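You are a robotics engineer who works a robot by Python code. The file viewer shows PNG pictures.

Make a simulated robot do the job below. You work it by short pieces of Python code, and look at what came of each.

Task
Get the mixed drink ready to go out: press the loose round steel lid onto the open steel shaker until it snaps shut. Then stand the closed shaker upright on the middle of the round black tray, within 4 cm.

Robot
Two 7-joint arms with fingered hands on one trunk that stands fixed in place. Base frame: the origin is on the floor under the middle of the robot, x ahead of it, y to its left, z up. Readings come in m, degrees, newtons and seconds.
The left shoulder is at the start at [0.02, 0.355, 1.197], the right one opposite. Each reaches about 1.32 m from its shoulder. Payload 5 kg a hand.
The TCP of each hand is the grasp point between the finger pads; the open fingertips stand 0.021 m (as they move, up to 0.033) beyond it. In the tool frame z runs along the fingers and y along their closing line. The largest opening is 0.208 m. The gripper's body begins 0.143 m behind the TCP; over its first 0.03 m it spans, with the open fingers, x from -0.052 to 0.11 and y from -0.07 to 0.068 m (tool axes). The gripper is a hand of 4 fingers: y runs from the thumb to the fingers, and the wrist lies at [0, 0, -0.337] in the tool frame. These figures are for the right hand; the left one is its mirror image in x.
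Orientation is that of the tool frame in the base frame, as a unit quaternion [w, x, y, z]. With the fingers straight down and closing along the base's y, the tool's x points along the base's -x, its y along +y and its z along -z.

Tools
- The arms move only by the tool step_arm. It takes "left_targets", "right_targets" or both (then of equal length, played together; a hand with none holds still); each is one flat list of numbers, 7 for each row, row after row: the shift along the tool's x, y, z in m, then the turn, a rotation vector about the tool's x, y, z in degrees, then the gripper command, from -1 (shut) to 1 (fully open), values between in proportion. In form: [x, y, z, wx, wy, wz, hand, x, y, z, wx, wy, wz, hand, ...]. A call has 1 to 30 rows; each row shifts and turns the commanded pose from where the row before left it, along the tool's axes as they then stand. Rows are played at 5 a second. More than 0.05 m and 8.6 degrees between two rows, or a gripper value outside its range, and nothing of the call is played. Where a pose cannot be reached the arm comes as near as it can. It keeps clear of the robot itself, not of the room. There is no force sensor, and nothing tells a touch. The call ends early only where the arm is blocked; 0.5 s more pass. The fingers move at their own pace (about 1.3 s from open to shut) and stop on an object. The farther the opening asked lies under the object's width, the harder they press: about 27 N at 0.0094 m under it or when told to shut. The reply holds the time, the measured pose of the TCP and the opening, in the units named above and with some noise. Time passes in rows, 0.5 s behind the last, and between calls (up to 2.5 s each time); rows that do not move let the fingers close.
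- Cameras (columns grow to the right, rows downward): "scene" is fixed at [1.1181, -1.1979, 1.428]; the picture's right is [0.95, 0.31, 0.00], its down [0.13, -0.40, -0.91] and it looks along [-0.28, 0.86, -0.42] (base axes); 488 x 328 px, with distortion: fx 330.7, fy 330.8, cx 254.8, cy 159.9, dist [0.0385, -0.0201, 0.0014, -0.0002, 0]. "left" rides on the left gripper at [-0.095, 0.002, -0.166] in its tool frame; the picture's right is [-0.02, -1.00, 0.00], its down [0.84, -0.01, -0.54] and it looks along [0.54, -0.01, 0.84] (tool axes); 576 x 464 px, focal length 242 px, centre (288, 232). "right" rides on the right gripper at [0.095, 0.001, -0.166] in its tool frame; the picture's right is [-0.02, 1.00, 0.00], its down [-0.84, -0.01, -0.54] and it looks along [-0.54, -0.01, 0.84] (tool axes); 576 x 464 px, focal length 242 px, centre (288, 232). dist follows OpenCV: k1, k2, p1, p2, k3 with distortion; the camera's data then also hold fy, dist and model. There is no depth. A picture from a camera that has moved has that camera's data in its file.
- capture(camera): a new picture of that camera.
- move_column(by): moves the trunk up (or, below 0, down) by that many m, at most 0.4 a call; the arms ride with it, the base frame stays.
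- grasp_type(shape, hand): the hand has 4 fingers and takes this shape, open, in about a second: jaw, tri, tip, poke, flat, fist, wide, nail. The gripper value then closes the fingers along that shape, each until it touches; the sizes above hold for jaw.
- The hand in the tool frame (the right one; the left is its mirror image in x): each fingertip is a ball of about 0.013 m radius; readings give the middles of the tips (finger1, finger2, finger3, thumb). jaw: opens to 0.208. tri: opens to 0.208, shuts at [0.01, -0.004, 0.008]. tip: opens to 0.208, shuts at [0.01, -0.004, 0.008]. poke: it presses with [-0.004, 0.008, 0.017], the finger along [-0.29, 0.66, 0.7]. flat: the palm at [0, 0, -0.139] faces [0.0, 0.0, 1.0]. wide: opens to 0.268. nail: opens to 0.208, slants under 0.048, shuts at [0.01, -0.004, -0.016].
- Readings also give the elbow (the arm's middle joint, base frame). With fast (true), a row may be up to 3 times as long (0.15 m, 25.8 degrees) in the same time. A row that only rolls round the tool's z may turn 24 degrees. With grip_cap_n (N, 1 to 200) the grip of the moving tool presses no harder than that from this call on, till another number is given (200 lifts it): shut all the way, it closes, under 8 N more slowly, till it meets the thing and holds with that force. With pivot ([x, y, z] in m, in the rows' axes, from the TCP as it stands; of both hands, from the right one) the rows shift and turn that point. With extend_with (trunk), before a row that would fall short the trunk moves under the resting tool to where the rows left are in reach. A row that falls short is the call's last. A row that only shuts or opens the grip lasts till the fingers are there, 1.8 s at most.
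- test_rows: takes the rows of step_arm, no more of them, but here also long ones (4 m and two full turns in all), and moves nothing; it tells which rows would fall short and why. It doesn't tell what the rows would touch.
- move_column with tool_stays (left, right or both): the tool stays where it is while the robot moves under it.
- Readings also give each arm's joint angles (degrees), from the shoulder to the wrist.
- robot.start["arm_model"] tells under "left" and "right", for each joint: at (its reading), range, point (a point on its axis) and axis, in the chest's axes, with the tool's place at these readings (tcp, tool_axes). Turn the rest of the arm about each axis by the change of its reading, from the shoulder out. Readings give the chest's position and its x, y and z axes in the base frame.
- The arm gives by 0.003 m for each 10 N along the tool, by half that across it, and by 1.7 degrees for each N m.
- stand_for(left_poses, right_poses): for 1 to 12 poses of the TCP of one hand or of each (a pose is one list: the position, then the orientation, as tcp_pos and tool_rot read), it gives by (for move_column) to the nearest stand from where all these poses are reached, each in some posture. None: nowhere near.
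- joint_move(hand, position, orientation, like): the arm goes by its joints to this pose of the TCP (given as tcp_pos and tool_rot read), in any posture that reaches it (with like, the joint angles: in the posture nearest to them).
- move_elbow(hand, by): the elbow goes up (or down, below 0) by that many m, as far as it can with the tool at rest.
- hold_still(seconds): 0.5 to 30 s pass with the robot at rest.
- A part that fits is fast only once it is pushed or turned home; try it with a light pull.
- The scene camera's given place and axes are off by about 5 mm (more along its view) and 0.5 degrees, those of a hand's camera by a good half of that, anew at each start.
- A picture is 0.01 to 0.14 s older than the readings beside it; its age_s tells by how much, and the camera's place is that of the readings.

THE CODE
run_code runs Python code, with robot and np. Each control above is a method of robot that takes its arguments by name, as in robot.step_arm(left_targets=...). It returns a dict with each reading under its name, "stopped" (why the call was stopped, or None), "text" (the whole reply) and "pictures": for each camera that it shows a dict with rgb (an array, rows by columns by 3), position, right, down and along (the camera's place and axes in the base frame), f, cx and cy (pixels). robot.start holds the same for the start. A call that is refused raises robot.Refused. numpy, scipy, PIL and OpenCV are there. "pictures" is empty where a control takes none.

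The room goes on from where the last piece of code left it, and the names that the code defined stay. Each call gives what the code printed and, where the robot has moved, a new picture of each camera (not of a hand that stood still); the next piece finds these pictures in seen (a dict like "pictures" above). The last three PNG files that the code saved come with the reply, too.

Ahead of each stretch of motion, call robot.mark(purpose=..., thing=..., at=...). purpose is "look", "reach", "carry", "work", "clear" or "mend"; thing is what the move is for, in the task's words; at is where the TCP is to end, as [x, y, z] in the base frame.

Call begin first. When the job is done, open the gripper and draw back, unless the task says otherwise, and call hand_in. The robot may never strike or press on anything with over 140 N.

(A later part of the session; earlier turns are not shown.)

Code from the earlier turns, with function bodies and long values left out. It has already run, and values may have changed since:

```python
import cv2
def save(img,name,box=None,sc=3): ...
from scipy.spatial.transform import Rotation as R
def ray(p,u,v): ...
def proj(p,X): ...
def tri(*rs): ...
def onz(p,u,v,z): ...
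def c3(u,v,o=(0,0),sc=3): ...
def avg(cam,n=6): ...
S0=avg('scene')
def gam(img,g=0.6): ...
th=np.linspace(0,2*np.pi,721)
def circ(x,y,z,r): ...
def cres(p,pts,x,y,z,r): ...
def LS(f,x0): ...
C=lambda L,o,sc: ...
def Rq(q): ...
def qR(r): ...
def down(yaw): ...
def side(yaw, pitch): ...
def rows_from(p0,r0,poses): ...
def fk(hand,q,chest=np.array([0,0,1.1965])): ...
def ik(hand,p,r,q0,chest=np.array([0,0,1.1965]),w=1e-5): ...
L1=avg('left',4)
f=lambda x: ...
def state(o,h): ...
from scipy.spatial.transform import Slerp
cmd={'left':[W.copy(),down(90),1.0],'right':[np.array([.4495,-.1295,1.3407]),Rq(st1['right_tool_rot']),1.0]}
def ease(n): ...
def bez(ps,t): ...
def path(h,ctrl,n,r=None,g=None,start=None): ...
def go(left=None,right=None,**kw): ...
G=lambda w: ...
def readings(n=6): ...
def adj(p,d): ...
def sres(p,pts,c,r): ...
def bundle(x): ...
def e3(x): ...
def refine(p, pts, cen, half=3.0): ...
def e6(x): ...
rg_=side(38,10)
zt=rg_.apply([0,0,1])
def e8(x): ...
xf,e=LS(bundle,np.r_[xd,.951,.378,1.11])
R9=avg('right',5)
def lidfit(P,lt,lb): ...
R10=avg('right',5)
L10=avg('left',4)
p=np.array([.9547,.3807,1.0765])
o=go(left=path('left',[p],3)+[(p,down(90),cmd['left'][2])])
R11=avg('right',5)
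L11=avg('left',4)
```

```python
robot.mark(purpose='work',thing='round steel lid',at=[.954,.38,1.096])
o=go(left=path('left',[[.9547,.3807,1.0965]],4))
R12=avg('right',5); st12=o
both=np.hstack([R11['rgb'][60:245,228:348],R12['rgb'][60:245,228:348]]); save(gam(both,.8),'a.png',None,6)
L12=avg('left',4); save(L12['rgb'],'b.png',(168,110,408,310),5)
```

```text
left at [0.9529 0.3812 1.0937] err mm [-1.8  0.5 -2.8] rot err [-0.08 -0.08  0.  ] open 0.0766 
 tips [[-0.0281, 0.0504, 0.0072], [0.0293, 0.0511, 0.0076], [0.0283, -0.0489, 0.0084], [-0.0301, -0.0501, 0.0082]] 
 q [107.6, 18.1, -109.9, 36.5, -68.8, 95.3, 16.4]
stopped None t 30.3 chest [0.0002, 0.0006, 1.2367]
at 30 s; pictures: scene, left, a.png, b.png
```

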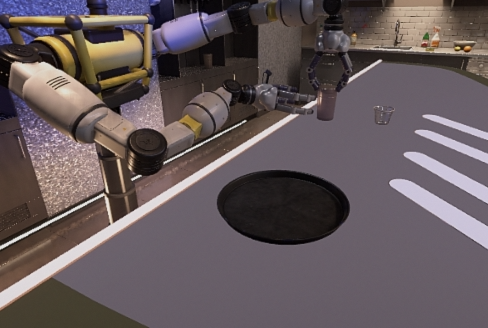

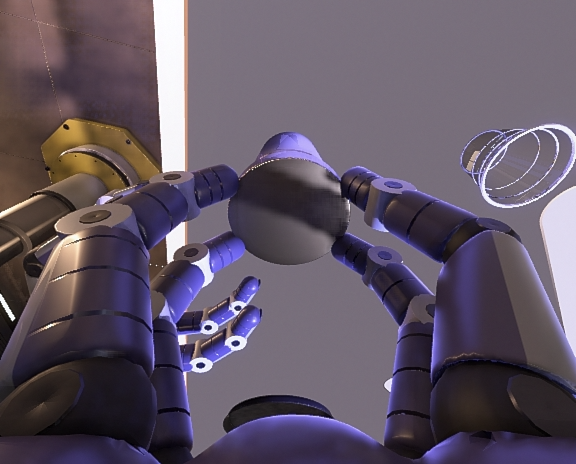

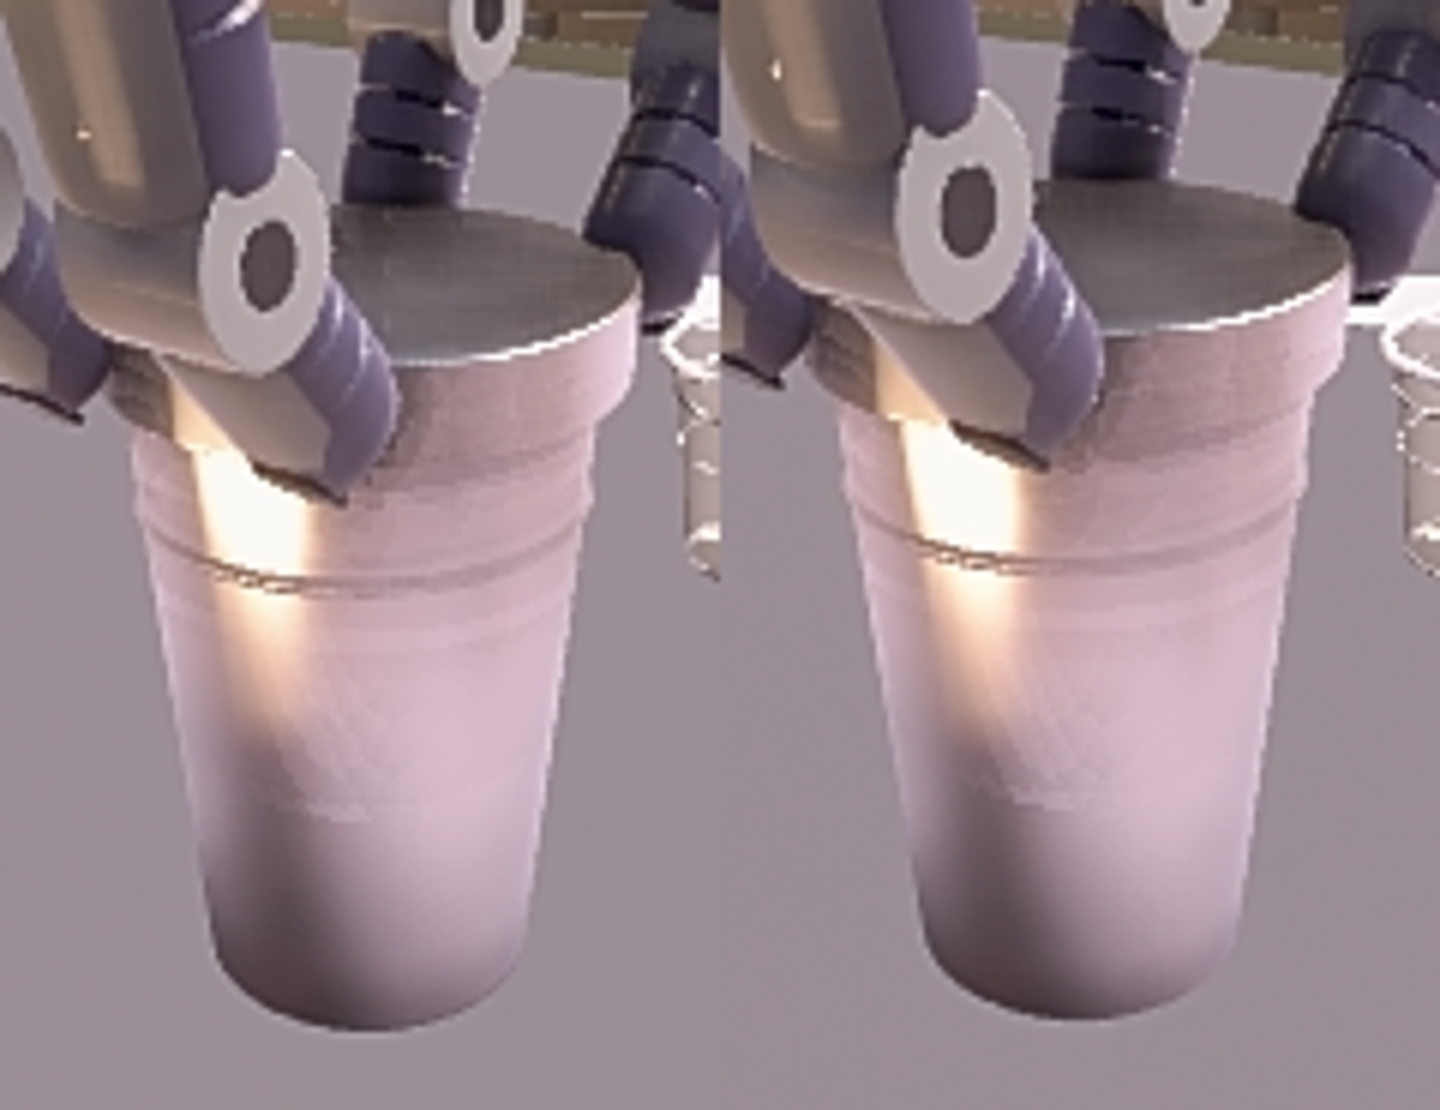

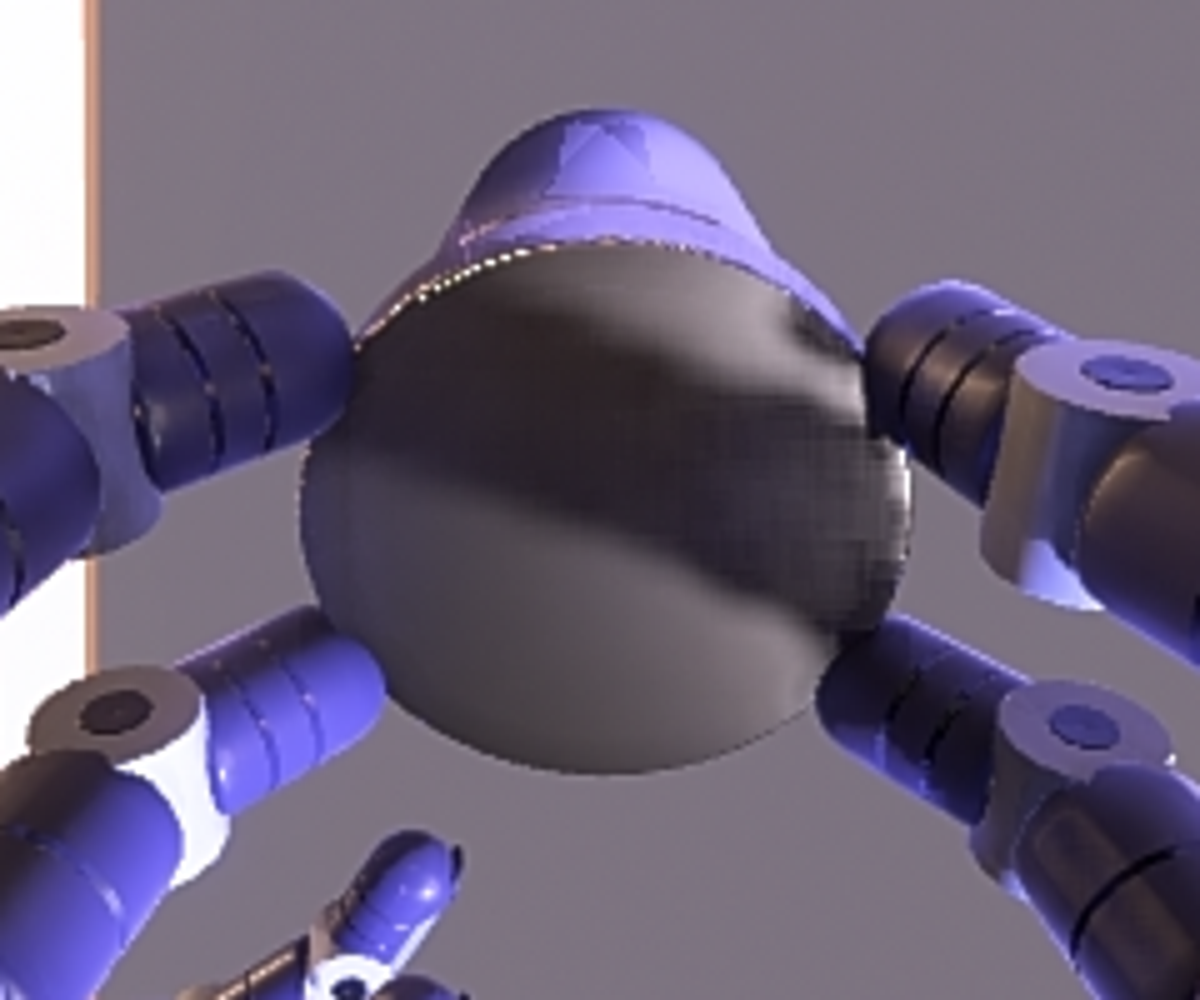

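```python
def shift(Pa,Pb,box):
    k=8; f=lambda P:cv2.resize(cv2.cvtColor(P['rgb'],cv2.COLOR_RGB2GRAY).astype(np.float32),None,fx=k,fy=k,interpolation=cv2.INTER_CUBIC)
    a,b=f(Pa),f(Pb); x0,y0,x1,y1=[v*k for v in box]; m=8*k
    r=cv2.matchTemplate(b[y0-m:y1+m,x0-m:x1+m],a[y0:y1,x0:x1],cv2.TM_CCOEFF_NORMED); _,mx,_,loc=cv2.minMaxLoc(r)
    return (loc[0]-m)/k,(loc[1]-m)/k,round(mx,2)
for nm,box in (('ridge',(285,147,330,165)),('foot',(258,215,320,236)),('glass',(342,130,378,160))):
    print(nm,'R9->R12',shift(R9,R12,box),'R10->R12',shift(R10,R12,box))
A=adj(R12,xf[21:27])
for z in (1.045,.93): print('px per 4 mm',proj(A,[[.92,.354,z+.004]])-proj(A,[[.92,.354,z]]))
```

```text
ridge R9->R12 (-0.375, -3.0, 0.97) R10->R12 (-1.125, -3.125, 0.97)
foot R9->R12 (-1.125, -1.875, 0.99) R10->R12 (-1.75, -1.75, 0.99)
glass R9->R12 (-0.375, 0.0, 0.78) R10->R12 (-0.125, 0.0, 0.91)
px per 4 mm [[-0.0784 -3.6552]]
px per 4 mm [[-0.0456 -2.1273]]
at 30 s; pictures: none, as the robot has not moved
```

```python
p=np.array([.9545,.3807,1.0895]); g0=cmd['left'][2]
P=[(np.array([.9546,.3807,1.093]),down(90),g0),(p,down(90),g0),(p,down(90),g0),(p,down(90),G(.095)),(p,down(90),G(.12))]
P+=path('left',[[.9545,.3807,1.15],[.94,.39,1.19],[.76,.52,1.24]],11,g=G(.15),start=P[-1])
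t=robot.test_rows(left_targets=rows_from(cmd['left'][0],cmd['left'][1],P))['text'];print(t)
print(np.array([a[0] for a in P[4:]]).round(3))
assert t.startswith('every')
robot.mark(purpose='clear',thing='round steel lid',at=[.76,.52,1.24])
o=go(left=P)
R13=avg('right',5); st13=o; save(gam(R13['rgb'],.8),'a.png',(208,70,368,245),6)
```

```text
every row is in reach
left fingertips at the last pose, as now bent (base frame): [[0.708, 0.549, 1.233], [0.708, 0.491, 1.232], [0.808, 0.491, 1.232], [0.809, 0.55, 1.232]]
[[0.954 0.381 1.09 ]
 [0.954 0.381 1.1  ]
 [0.953 0.381 1.113]
 [0.95  0.383 1.128]
 [0.944 0.388 1.144]
 [0.933 0.396 1.161]
 [0.915 0.409 1.177]
 [0.89  0.426 1.192]
 [0.859 0.449 1.207]
 [0.824 0.474 1.22 ]
 [0.789 0.499 1.232]
 [0.76  0.52  1.24 ]]
left at [0.7561 0.5208 1.2375] err mm [-3.9  0.8 -2.5] rot err [-0.08 -0.08  0.  ] open 0.1484 
 tips [[-0.0288, 0.0868, 0.0089], [0.0293, 0.0865, 0.009], [0.0291, -0.0875, 0.0087], [-0.0293, -0.088, 0.0094]] 
 q [126.2, 45.6, -109.9, 74.2, -68.0, 103.4, 26.7]
stopped None t 35.7 chest [0.0002, -0.0009, 1.2375]
at 36 s; pictures: scene, left, a.png
```

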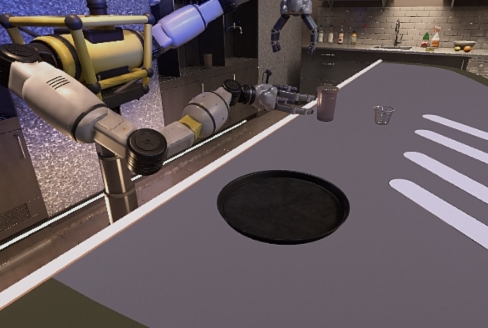

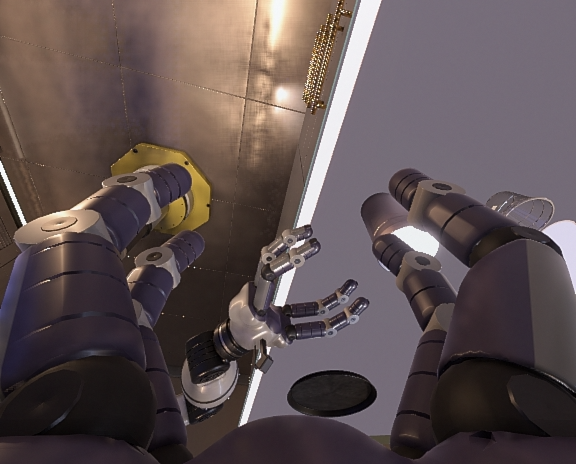

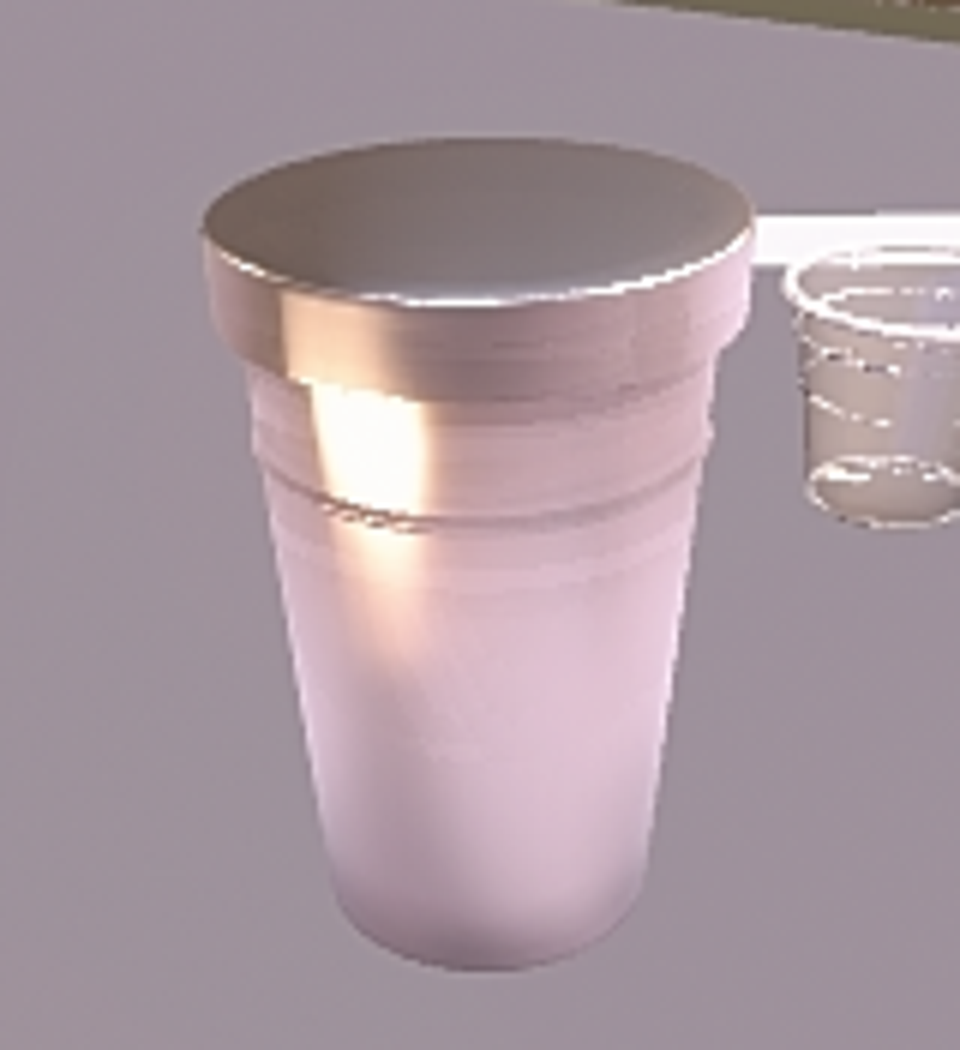

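```python
gp=np.array([.9522,.3793,1.014])-zt*.007
robot.mark(purpose='reach',thing='closed shaker',at=[float(v) for v in gp])
P=path('right',[gp],7,g=G(.125))
P+=[(gp,rg_,G(w)) for w in (.11,.095,.08,.065,.06,.06)]
o=go(right=P)
R14=avg('right',4); st14=o; save(gam(R14['rgb'],.8),'a.png',None,2)
```

```text
right at [0.9475 0.3757 1.0143] err mm [ 0.7  0.6 -0.9] rot err [-0.32  0.01  0.13] open 0.0797 
 tips [[0.0291, 0.0534, 0.0074], [-0.0289, 0.0512, 0.0077], [-0.0291, -0.0505, 0.0073], [0.0294, -0.0531, 0.008]] 
 q [62.1, -8.7, -68.3, 65.8, -1.4, -34.1, 145.0]
stopped None t 39.8 chest [-0.0005, -0.0012, 1.237]
at 40 s; pictures: scene, right, a.png
```

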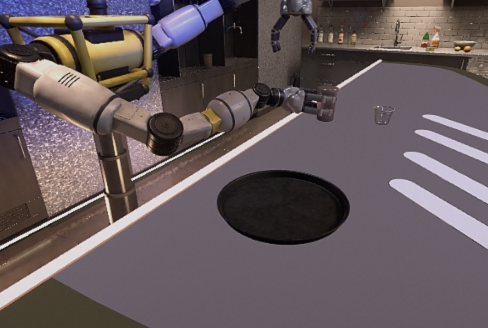

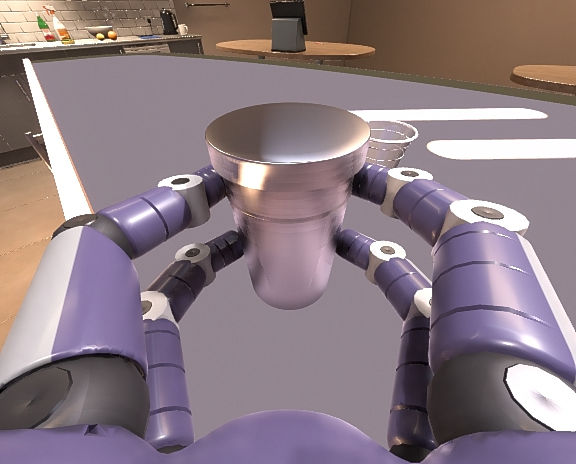

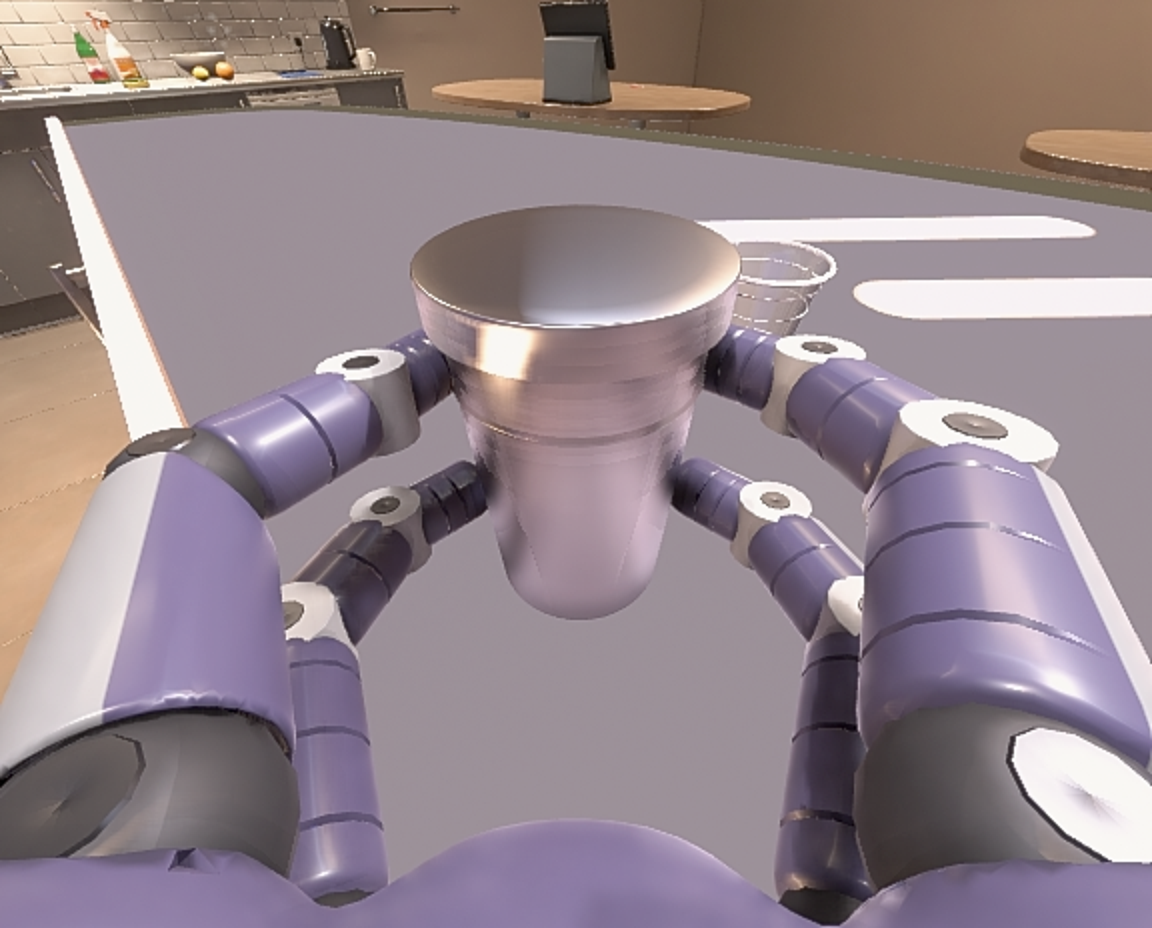

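```python
fl_S=C([(105,380),(150,265),(300,178),(520,135),(700,150),(900,225),(1030,330),(1055,420)],(210,160),8)
fl_L=C([(105,330),(150,440),(300,525),(520,552),(750,520),(930,420),(1000,310)],(275,340),10)
Sa,La=adj(S0,xf[15:21]),adj(L1,xf[27:33])
print('floor',LS(lambda y:np.r_[cres(Sa,fl_S,xf[10],xf[11],*y),cres(La,fl_L,xf[10],xf[11],*y)],[.935,.16]), xf[10:14])
rt=side(2,10); ztt=rt.apply([0,0,1])
off=rg_.inv().apply(np.array([.9522,.3793,1.014])-gp)
tp=np.array([.942,-.438,1.014+.004])-rt.apply(off)
hovT=tp+[0,0,.03]
P=[(gp+[0,0,dz],rg_,cmd['right'][2]) for dz in (.004,.014)]
P+=path('right',[gp+[0,0,.075],gp+[-.01,-.12,.075],tp+[0,.2,.07],tp+[0,0,.075],hovT],26,r=rt,start=P[-1])
rows=np.array(rows_from(cmd['right'][0],cmd['right'][1],P)).reshape(-1,7)
print(np.linalg.norm(rows[:,:3],axis=1).round(3)); print(np.array([a[0] for a in P])[::2].round(3))
print(robot.test_rows(right_targets=rows.ravel().tolist())['text'])
```

```text
floor (array([0.9363, 0.1593]), np.float64(0.4488290857840921)) [ 0.9415 -0.4379  0.9535  0.1758]
[0.004 0.01  0.006 0.007 0.009 0.011 0.015 0.021 0.028 0.035 0.042 0.049
 0.055 0.06  0.063 0.064 0.063 0.059 0.055 0.048 0.041 0.033 0.026 0.019
 0.013 0.009 0.006 0.005]
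[[ 0.947  0.375  1.019]
 [ 0.947  0.374  1.035]
 [ 0.946  0.367  1.049]
 [ 0.945  0.344  1.062]
 [ 0.944  0.297  1.073]
 [ 0.942  0.221  1.081]
 [ 0.94   0.116  1.085]
 [ 0.938 -0.007  1.087]
 [ 0.937 -0.133  1.087]
 [ 0.936 -0.247  1.085]
 [ 0.935 -0.336  1.08 ]
 [ 0.935 -0.395  1.073]
 [ 0.935 -0.426  1.064]
 [ 0.935 -0.437  1.054]]
every row is in reach
right fingertips at the last pose, as now bent (base frame): [[0.949, -0.491, 1.075], [0.939, -0.489, 1.018], [0.935, -0.388, 1.018], [0.946, -0.385, 1.075]]
at 40 s; pictures: scene
```

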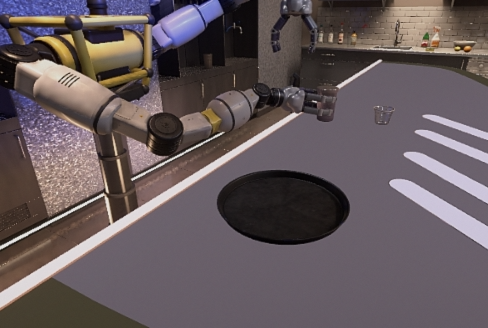

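```python
tp=np.array([.9417,-.438,1.014+.006])-rt.apply(off); hovT=tp+[0,0,.022]
ctrl=[gp,gp+[0,0,.085],gp+[-.01,-.10,.075],tp+[0,.2,.065],tp+[0,0,.075],hovT]
D=np.array([bez(ctrl,t) for t in np.linspace(0,1,800)]); sarc=np.r_[0,np.cumsum(np.linalg.norm(np.diff(D,axis=0),axis=1))]
n=30; v=np.minimum(1,np.minimum(np.arange(1,n+1),np.arange(n,0,-1))/8); fr=np.cumsum(v)/v.sum()
sl=Slerp([0,1],R.concatenate([rg_,rt]))
P=[(np.array([np.interp(f*sarc[-1],sarc,D[:,k]) for k in range(3)]),sl(min(f,1)),cmd['right'][2]) for f in fr]
rows=np.array(rows_from(cmd['right'][0],cmd['right'][1],P)).reshape(-1,7)
print(np.linalg.norm(rows[:,:3],axis=1).max()); print(np.array([a[0] for a in P])[[0,1,2,3,5,10,20,22,24,26,28,29]].round(3))
t=robot.test_rows(right_targets=rows.ravel().tolist())['text']; assert t.startswith('every'),t
robot.mark(purpose='carry',thing='closed shaker',at=[float(v) for v in tp])
o=go(right=P)
R15=avg('right',4); st15=o; save(gam(R15['rgb'],.7),'a.png',None,2)
S15=avg('scene',5); save(gam(S15['rgb']),'b.png',(200,120,370,255),7)
```

```text
0.03723817361563754
[[ 0.947  0.375  1.02 ]
 [ 0.947  0.374  1.029]
 [ 0.946  0.368  1.042]
 [ 0.946  0.355  1.055]
 [ 0.944  0.307  1.072]
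 [ 0.939  0.127  1.086]
 [ 0.936 -0.246  1.084]
 [ 0.935 -0.32   1.08 ]
 [ 0.935 -0.38   1.073]
 [ 0.935 -0.421  1.063]
 [ 0.935 -0.438  1.048]
 [ 0.935 -0.438  1.043]]
right at [ 0.9345 -0.4394  1.0429] err mm [-0.3 -1.2 -0.3] rot err [-0.08  0.14 -0.12] open 0.0766 
 tips [[0.0285, 0.0495, 0.0075], [-0.0282, 0.0478, 0.0069], [-0.0296, -0.0493, 0.007], [0.0305, -0.05, 0.0073]] 
 q [40.7, 53.7, -43.3, 112.7, 2.7, -48.3, 152.3]
stopped None t 46.3 chest [-0.0001, -0.0002, 1.2382]
at 46 s; pictures: scene, right, a.png, b.png
```

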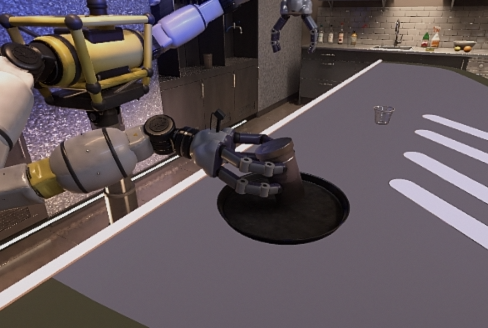

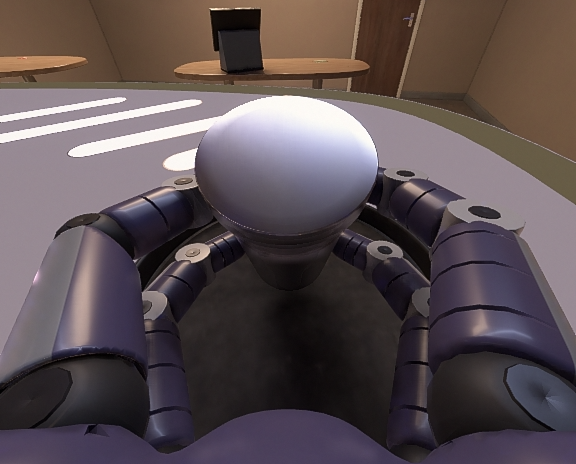

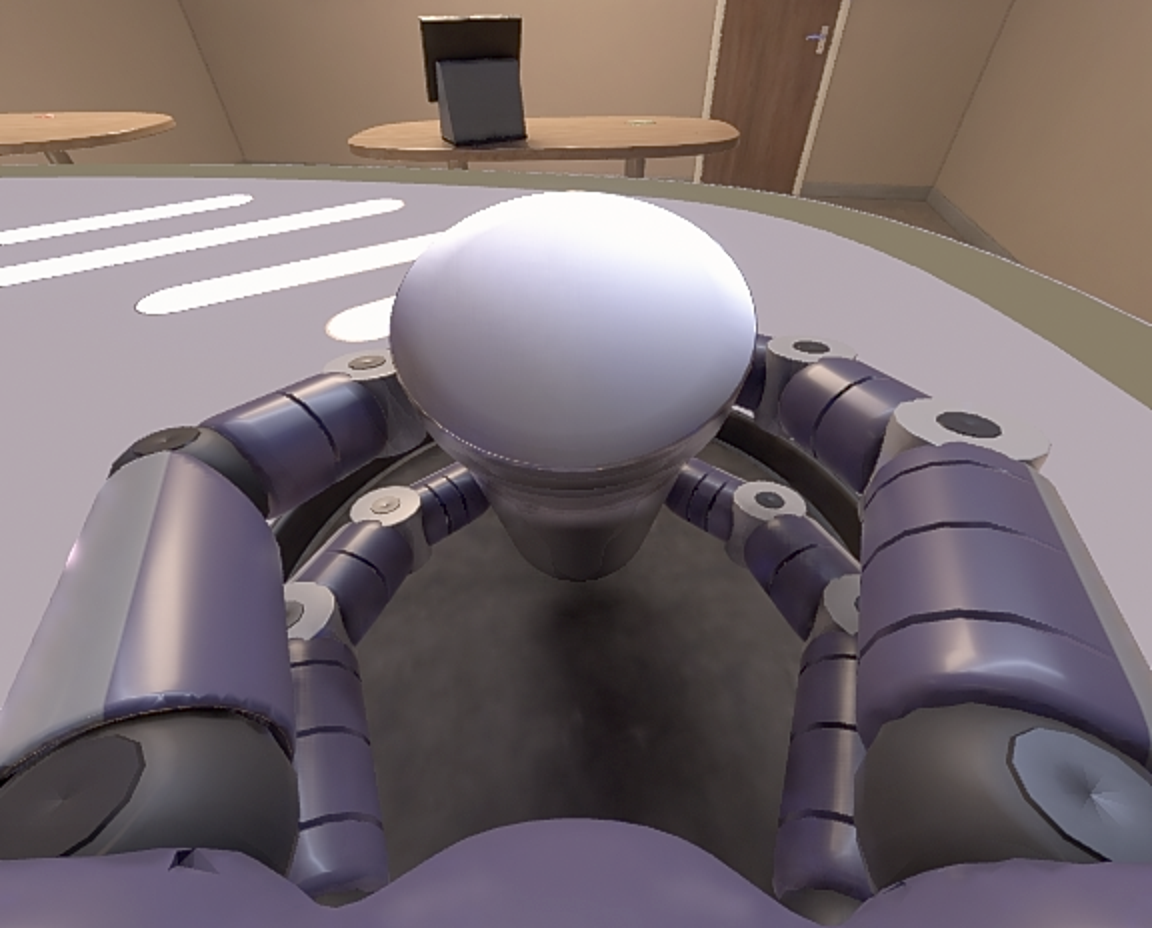

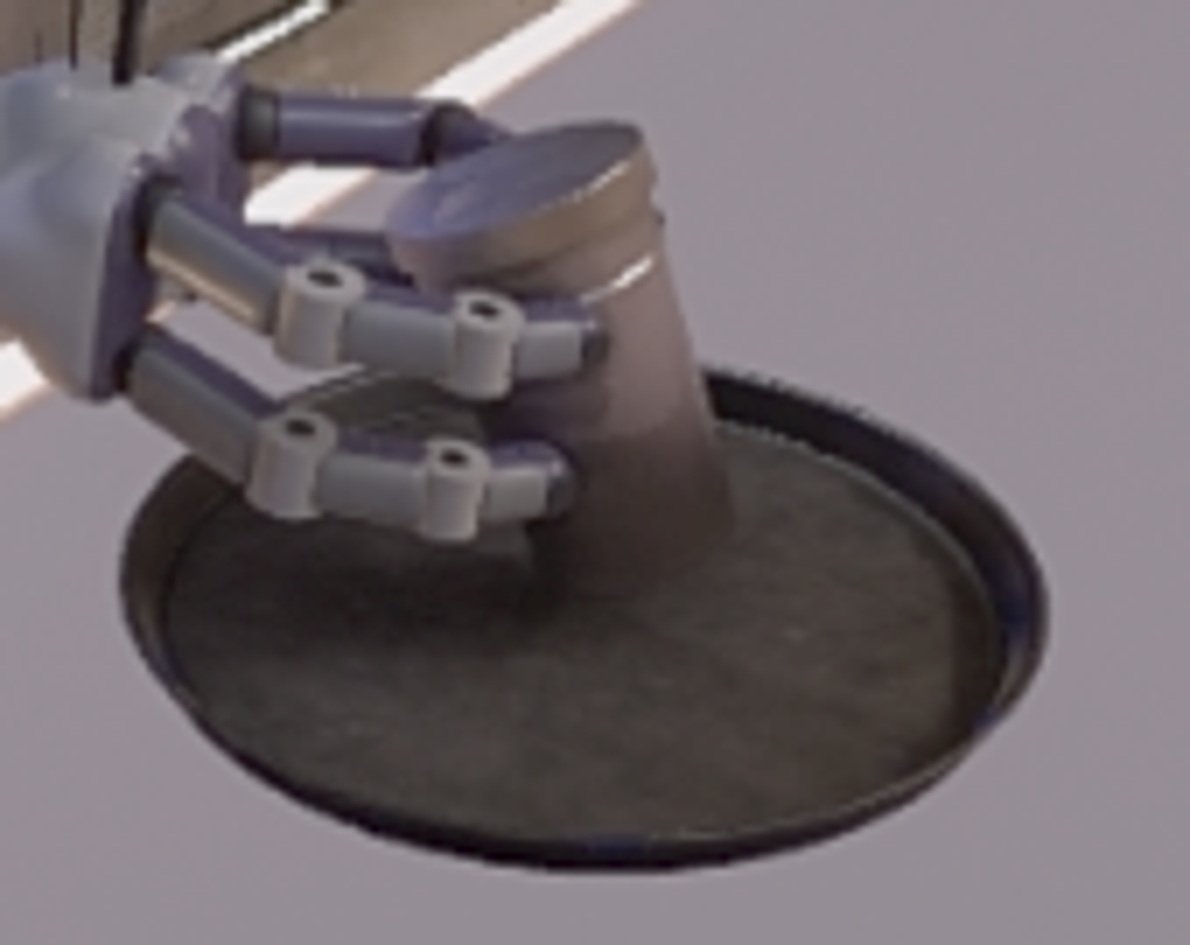

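```python
def circ3(c,n,r):
    a=np.cross(n,[0,1,0]);a/=np.linalg.norm(a);b=np.cross(n,a); return c+r*(np.cos(th)[:,None]*a+np.sin(th)[:,None]*b)
def cres3(p,pts,c,n,r):
    cnt=proj(p,circ3(c,n,r)).astype(np.float32).reshape(-1,1,2)
    return np.array([-cv2.pointPolygonTest(cnt,(float(q[0]),float(q[1])),True) for q in pts])
H=.1525
def pose_fit(obs,y0):
    def f(y):
        n=np.array([y[3],y[4],1.]);n/=np.linalg.norm(n); out=[]
        for P_,top,base,w in obs:
            out+=[w*cres3(P_,top,y[:3],n,xf[4])]
            if base: out+=[.6*w*cres3(P_,base,y[:3]-n*(H-.002),n,.0375)]
        return np.concatenate(out)
    y,e=LS(f,y0); n=np.array([y[3],y[4],1.]);n/=np.linalg.norm(n)
    print('top',y[:3],'base',y[:3]-n*H,'tilt x,y deg',np.degrees(np.arctan(y[3:5])).round(1),'rms',round(e,2)); return y[:3],n
top15=C([(390,325),(405,275),(460,220),(520,197),(580,191),(650,203),(715,245),(757,322),(745,380),(690,438),(620,464),(570,469),(490,455),(430,415),(398,365)],(0,0),2)
bas15=C([(515,545),(540,570),(580,581),(615,572),(640,545)],(0,0),2)
topS=C([(385,222),(420,180),(500,143),(590,122),(635,128),(640,150),(600,190),(520,225),(430,242)],(200,120),7)
basS=C([(738,520),(700,570),(620,598),(560,585)],(200,120),7)
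top14=C([(411,272),(440,237),(510,211),(580,205),(660,213),(720,238),(742,268),(715,300),(650,321),(575,327),(490,320),(430,297)],(0,0),2)
bas14=C([(505,570),(530,603),(580,619),(625,607),(652,572)],(0,0),2)
print('at grasp');pose_fit([(adj(R14,xf[21:27]),top14,bas14,1)],[.952,.38,1.082,0,0])
print('now');y0=[.92,-.44,1.1,-.35,0]
pose_fit([(adj(R15,xf[21:27]),top15,bas15,1)],y0)
pose_fit([(adj(S15,xf[15:21]),topS,basS,1)],y0)
ct,nt=pose_fit([(adj(R15,xf[21:27]),top15,bas15,1),(adj(S15,xf[15:21]),topS,basS,1)],y0)
p15,r15=state(st15,'right'); T=p15+r15.apply(np.array(st15['right_fingertips']))
for t_ in T:
    d=t_-ct; print('tip: below top %.3f'%(-d@nt),'radial',(d-nt*(d@nt)).round(4))
Rn=robot.capture(camera='right')['pictures']['right']; print('creep since',shift(R15,Rn,(230,90,340,125)))
```

```text
at grasp
top [0.9549 0.3778 1.0806] base [0.9532 0.3779 0.9281] tilt x,y deg [ 0.7 -0. ] rms 0.54
now
top [ 0.9147 -0.4429  1.1057] base [ 0.9663 -0.4379  0.9623] tilt x,y deg [-19.8  -2. ] rms 0.63
top [ 0.9192 -0.4587  1.1156] base [ 0.9721 -0.4546  0.9726] tilt x,y deg [-20.3  -1.6] rms 0.24
top [ 0.9145 -0.4429  1.1059] base [ 0.966  -0.438   0.9625] tilt x,y deg [-19.7  -1.9] rms 0.71
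tip: below top 0.044 radial [ 0.0191 -0.047   0.0053]
tip: below top 0.093 radial [-0.008  -0.0473 -0.0045]
tip: below top 0.096 radial [-0.0125  0.0497 -0.0028]
tip: below top 0.044 radial [0.0159 0.0525 0.0075]
creep since (0.0, 0.0, 1.0)
at 46 s; pictures: none, as the robot has not moved
```

```python
base=ct-nt*H
ax=np.cross(nt,[0,0,1]); Rc=R.from_rotvec(ax/np.linalg.norm(ax)*np.arcsin(np.linalg.norm(ax)))
bt=np.array([.942,-.439,.9363-.002+.006])
p0,r0,g0=cmd['right']; P=[]
for t in ease(7):
    Rt=R.from_rotvec(Rc.as_rotvec()*t); b=base+(bt-base)*np.array([t,t,t*t])
    P.append((b+Rt.apply(p0-base),Rt*r0,g0))
print(P[-1][0],P[-1][1].apply([0,0,1]))
t=robot.test_rows(right_targets=rows_from(p0,r0,P))['text']; print(t); assert t.startswith('every')
robot.mark(purpose='mend',thing='closed shaker',at=[float(v) for v in P[-1][0]])
o=go(right=P)
R16=avg('right',4); st16=o; save(gam(R16['rgb'],.7),'a.png',None,2)
S16=avg('scene',5); save(gam(S16['rgb'],.5),'b.png',(200,120,370,255),7)
```

```text
[ 0.9399 -0.4365  1.0268] [ 0.8675  0.0234 -0.4968]
every row is in reach
right fingertips at the last pose, as now bent (base frame): [[0.962, -0.485, 1.049], [0.933, -0.486, 0.999], [0.929, -0.389, 0.997], [0.958, -0.386, 1.048]]
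right at [ 0.9405 -0.4358  1.0268] err mm [ 0.6  0.7 -0. ] rot err [0.02 0.07 0.19] open 0.0766 
 tips [[0.0285, 0.0495, 0.0075], [-0.0282, 0.0478, 0.0069], [-0.0296, -0.0493, 0.007], [0.0305, -0.05, 0.0073]] 
 q [54.7, 52.6, -48.9, 108.2, 31.0, -63.0, 136.7]
stopped None t 48.1 chest [-0.0, 0.001, 1.239]
at 48 s; pictures: scene, right, a.png, b.png
```

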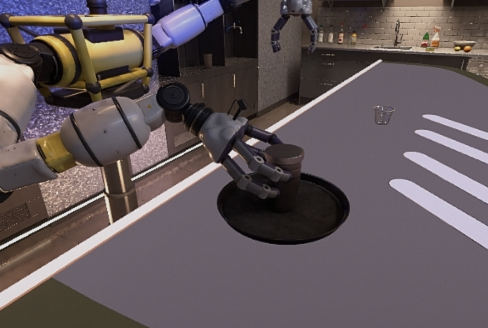

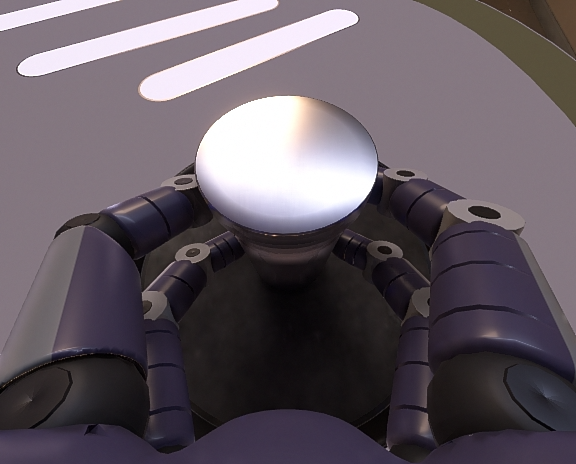

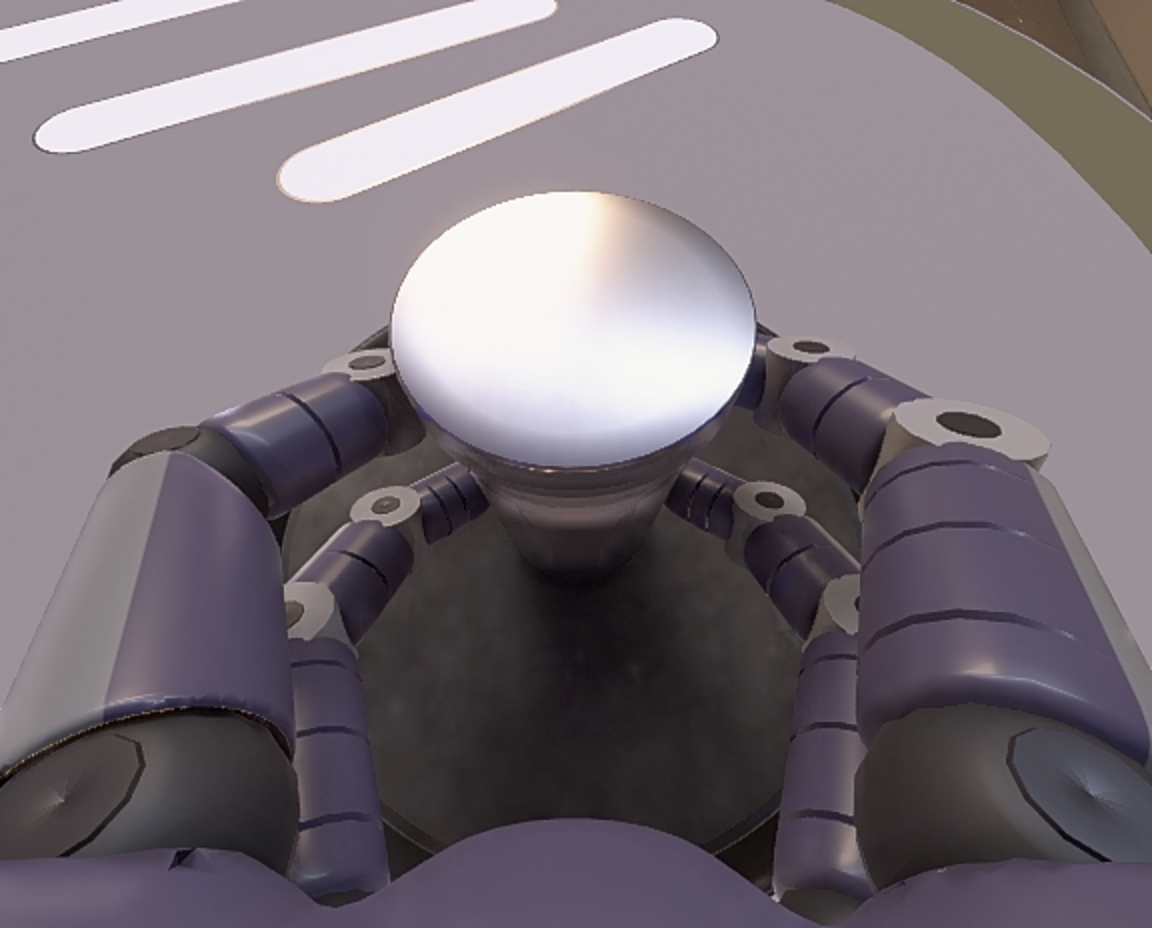

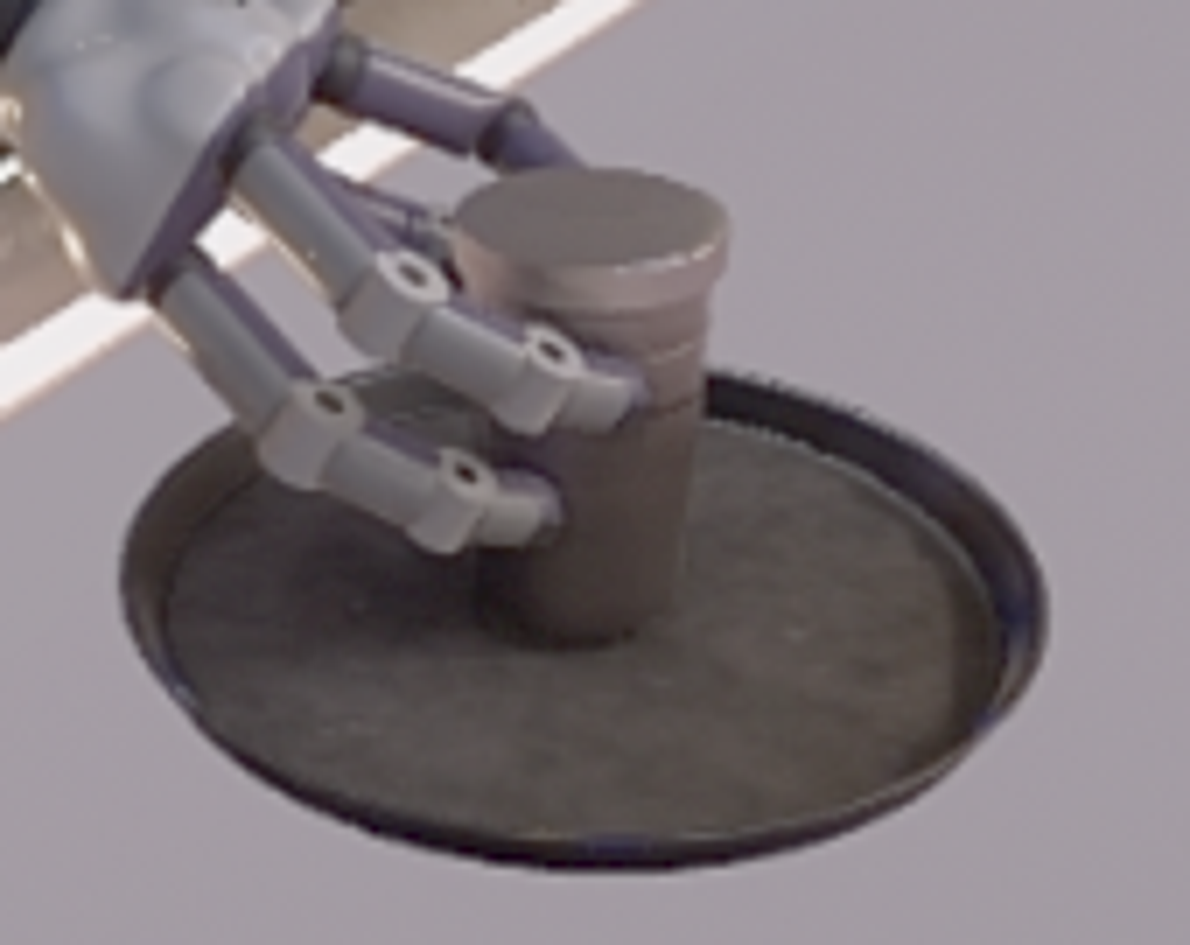

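```python
pd=cmd['right'][0]-[0,0,.0085]
robot.mark(purpose='carry',thing='closed shaker',at=[float(v) for v in pd])
o=go(right=path('right',[pd],4))
R17=avg('right',3); st17=o; print(shift(R16,R17,(230,90,340,125)))
S17=avg('scene',5); save(gam(S17['rgb'],.5),'b.png',(200,120,370,255),7)
```

```text
right at [ 0.9405 -0.4361  1.0205] err mm [0.6 0.4 2.2] rot err [ 0.09 -0.19  0.1 ] open 0.0765 
 tips [[0.0285, 0.0495, 0.0075], [-0.0282, 0.0478, 0.0069], [-0.0296, -0.0493, 0.007], [0.0305, -0.05, 0.0073]] 
 q [54.0, 52.6, -48.8, 108.2, 30.3, -62.4, 137.1]
stopped None t 49.2 chest [-0.0003, 0.001, 1.2391]
(-0.75, -0.125, 1.0)
at 49 s; pictures: scene, right, b.png
```

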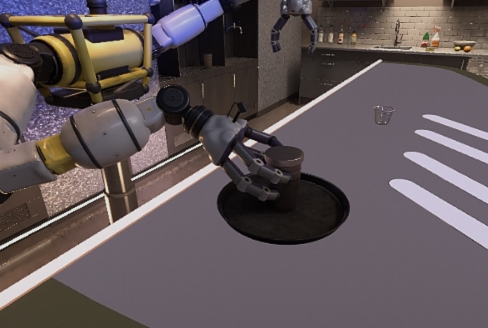

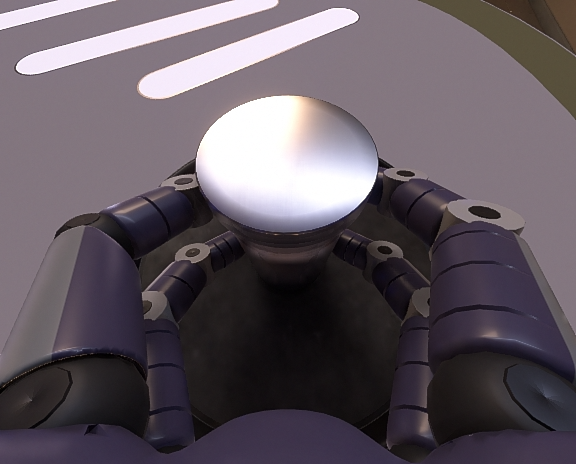

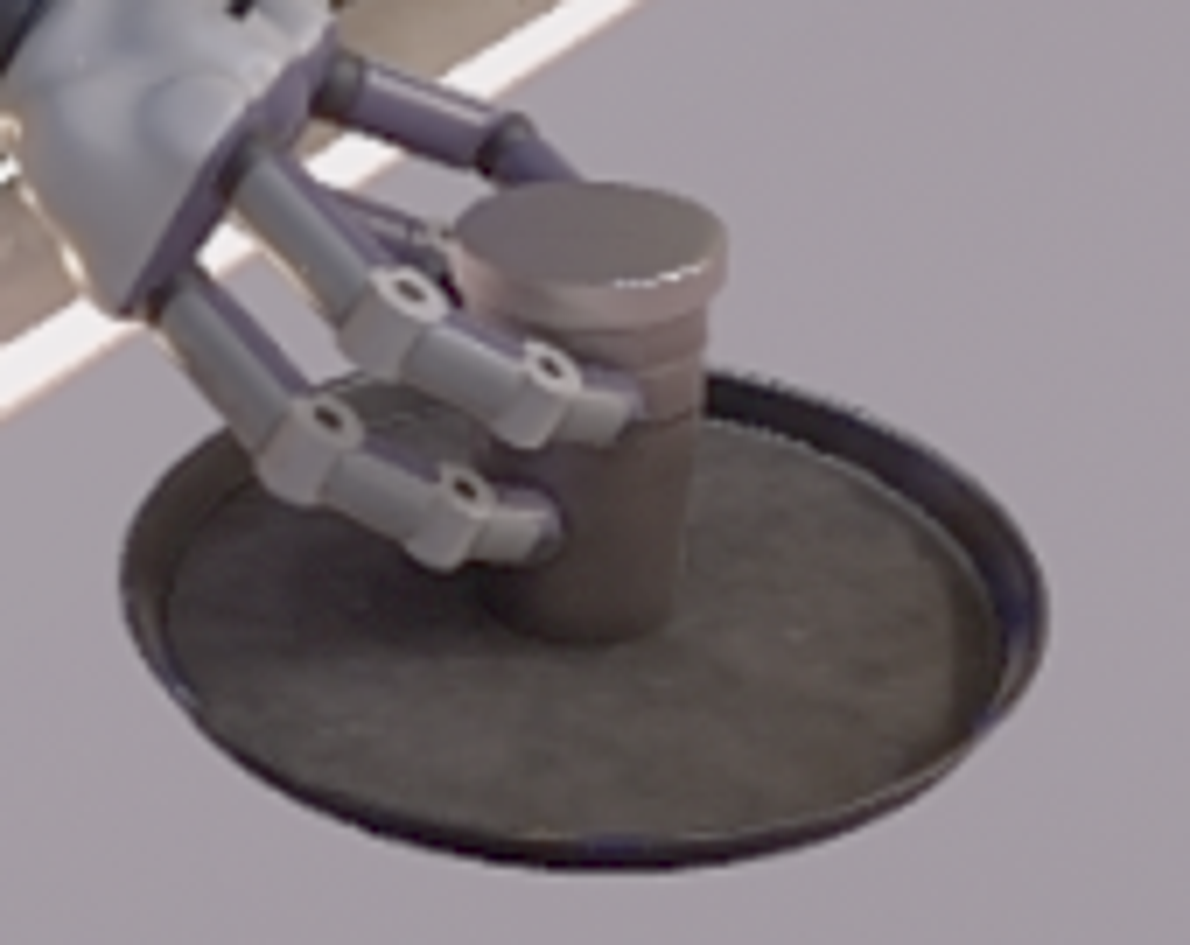

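```python
p0,r0,g0=cmd['right']; zb=r0.apply([0,0,1]); p1=p0+[0,0,.0012]
P=[(p1,r0,G(w)) for w in (.078,.095,.12,.145)]
end=p1-zb*.19+[0,0,.01]
P+=path('right',[end],9,g=G(.18),start=P[-1])
t=robot.test_rows(right_targets=rows_from(p0,r0,P))['text']; print(t); assert t.startswith('every')
robot.mark(purpose='clear',thing='closed shaker',at=[float(v) for v in end])
o=go(right=P)
R18=avg('right',4); st18=o; save(gam(R18['rgb'],.6),'a.png',(150,50,430,300),4)
S18=avg('scene',5); save(gam(S18['rgb'],.5),'b.png',(200,120,370,255),7)
print('glass',shift(S0,S18,(370,102,398,128)),'tray',shift(S0,S18,(300,205,355,246)))
```

```text
every row is in reach
right fingertips at the last pose, as now bent (base frame): [[0.797, -0.489, 1.146], [0.768, -0.49, 1.096], [0.765, -0.393, 1.094], [0.794, -0.39, 1.145]]
right at [ 0.7754 -0.4429  1.1249] err mm [ 0.3 -2.   1. ] rot err [ 0.05 -0.19 -0.06] open 0.1793 
 tips [[0.0294, 0.1028, 0.008], [-0.0292, 0.1018, 0.0096], [-0.0286, -0.103, 0.0086], [0.0298, -0.1029, 0.0076]] 
 q [55.8, 66.5, -43.3, 131.2, 40.1, -74.1, 144.5]
stopped None t 58.0 chest [-0.0001, 0.0009, 1.2387]
glass (0.0, 0.0, 1.0) tray (0.0, 0.0, 1.0)
at 58 s; pictures: scene, right, a.png, b.png
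```

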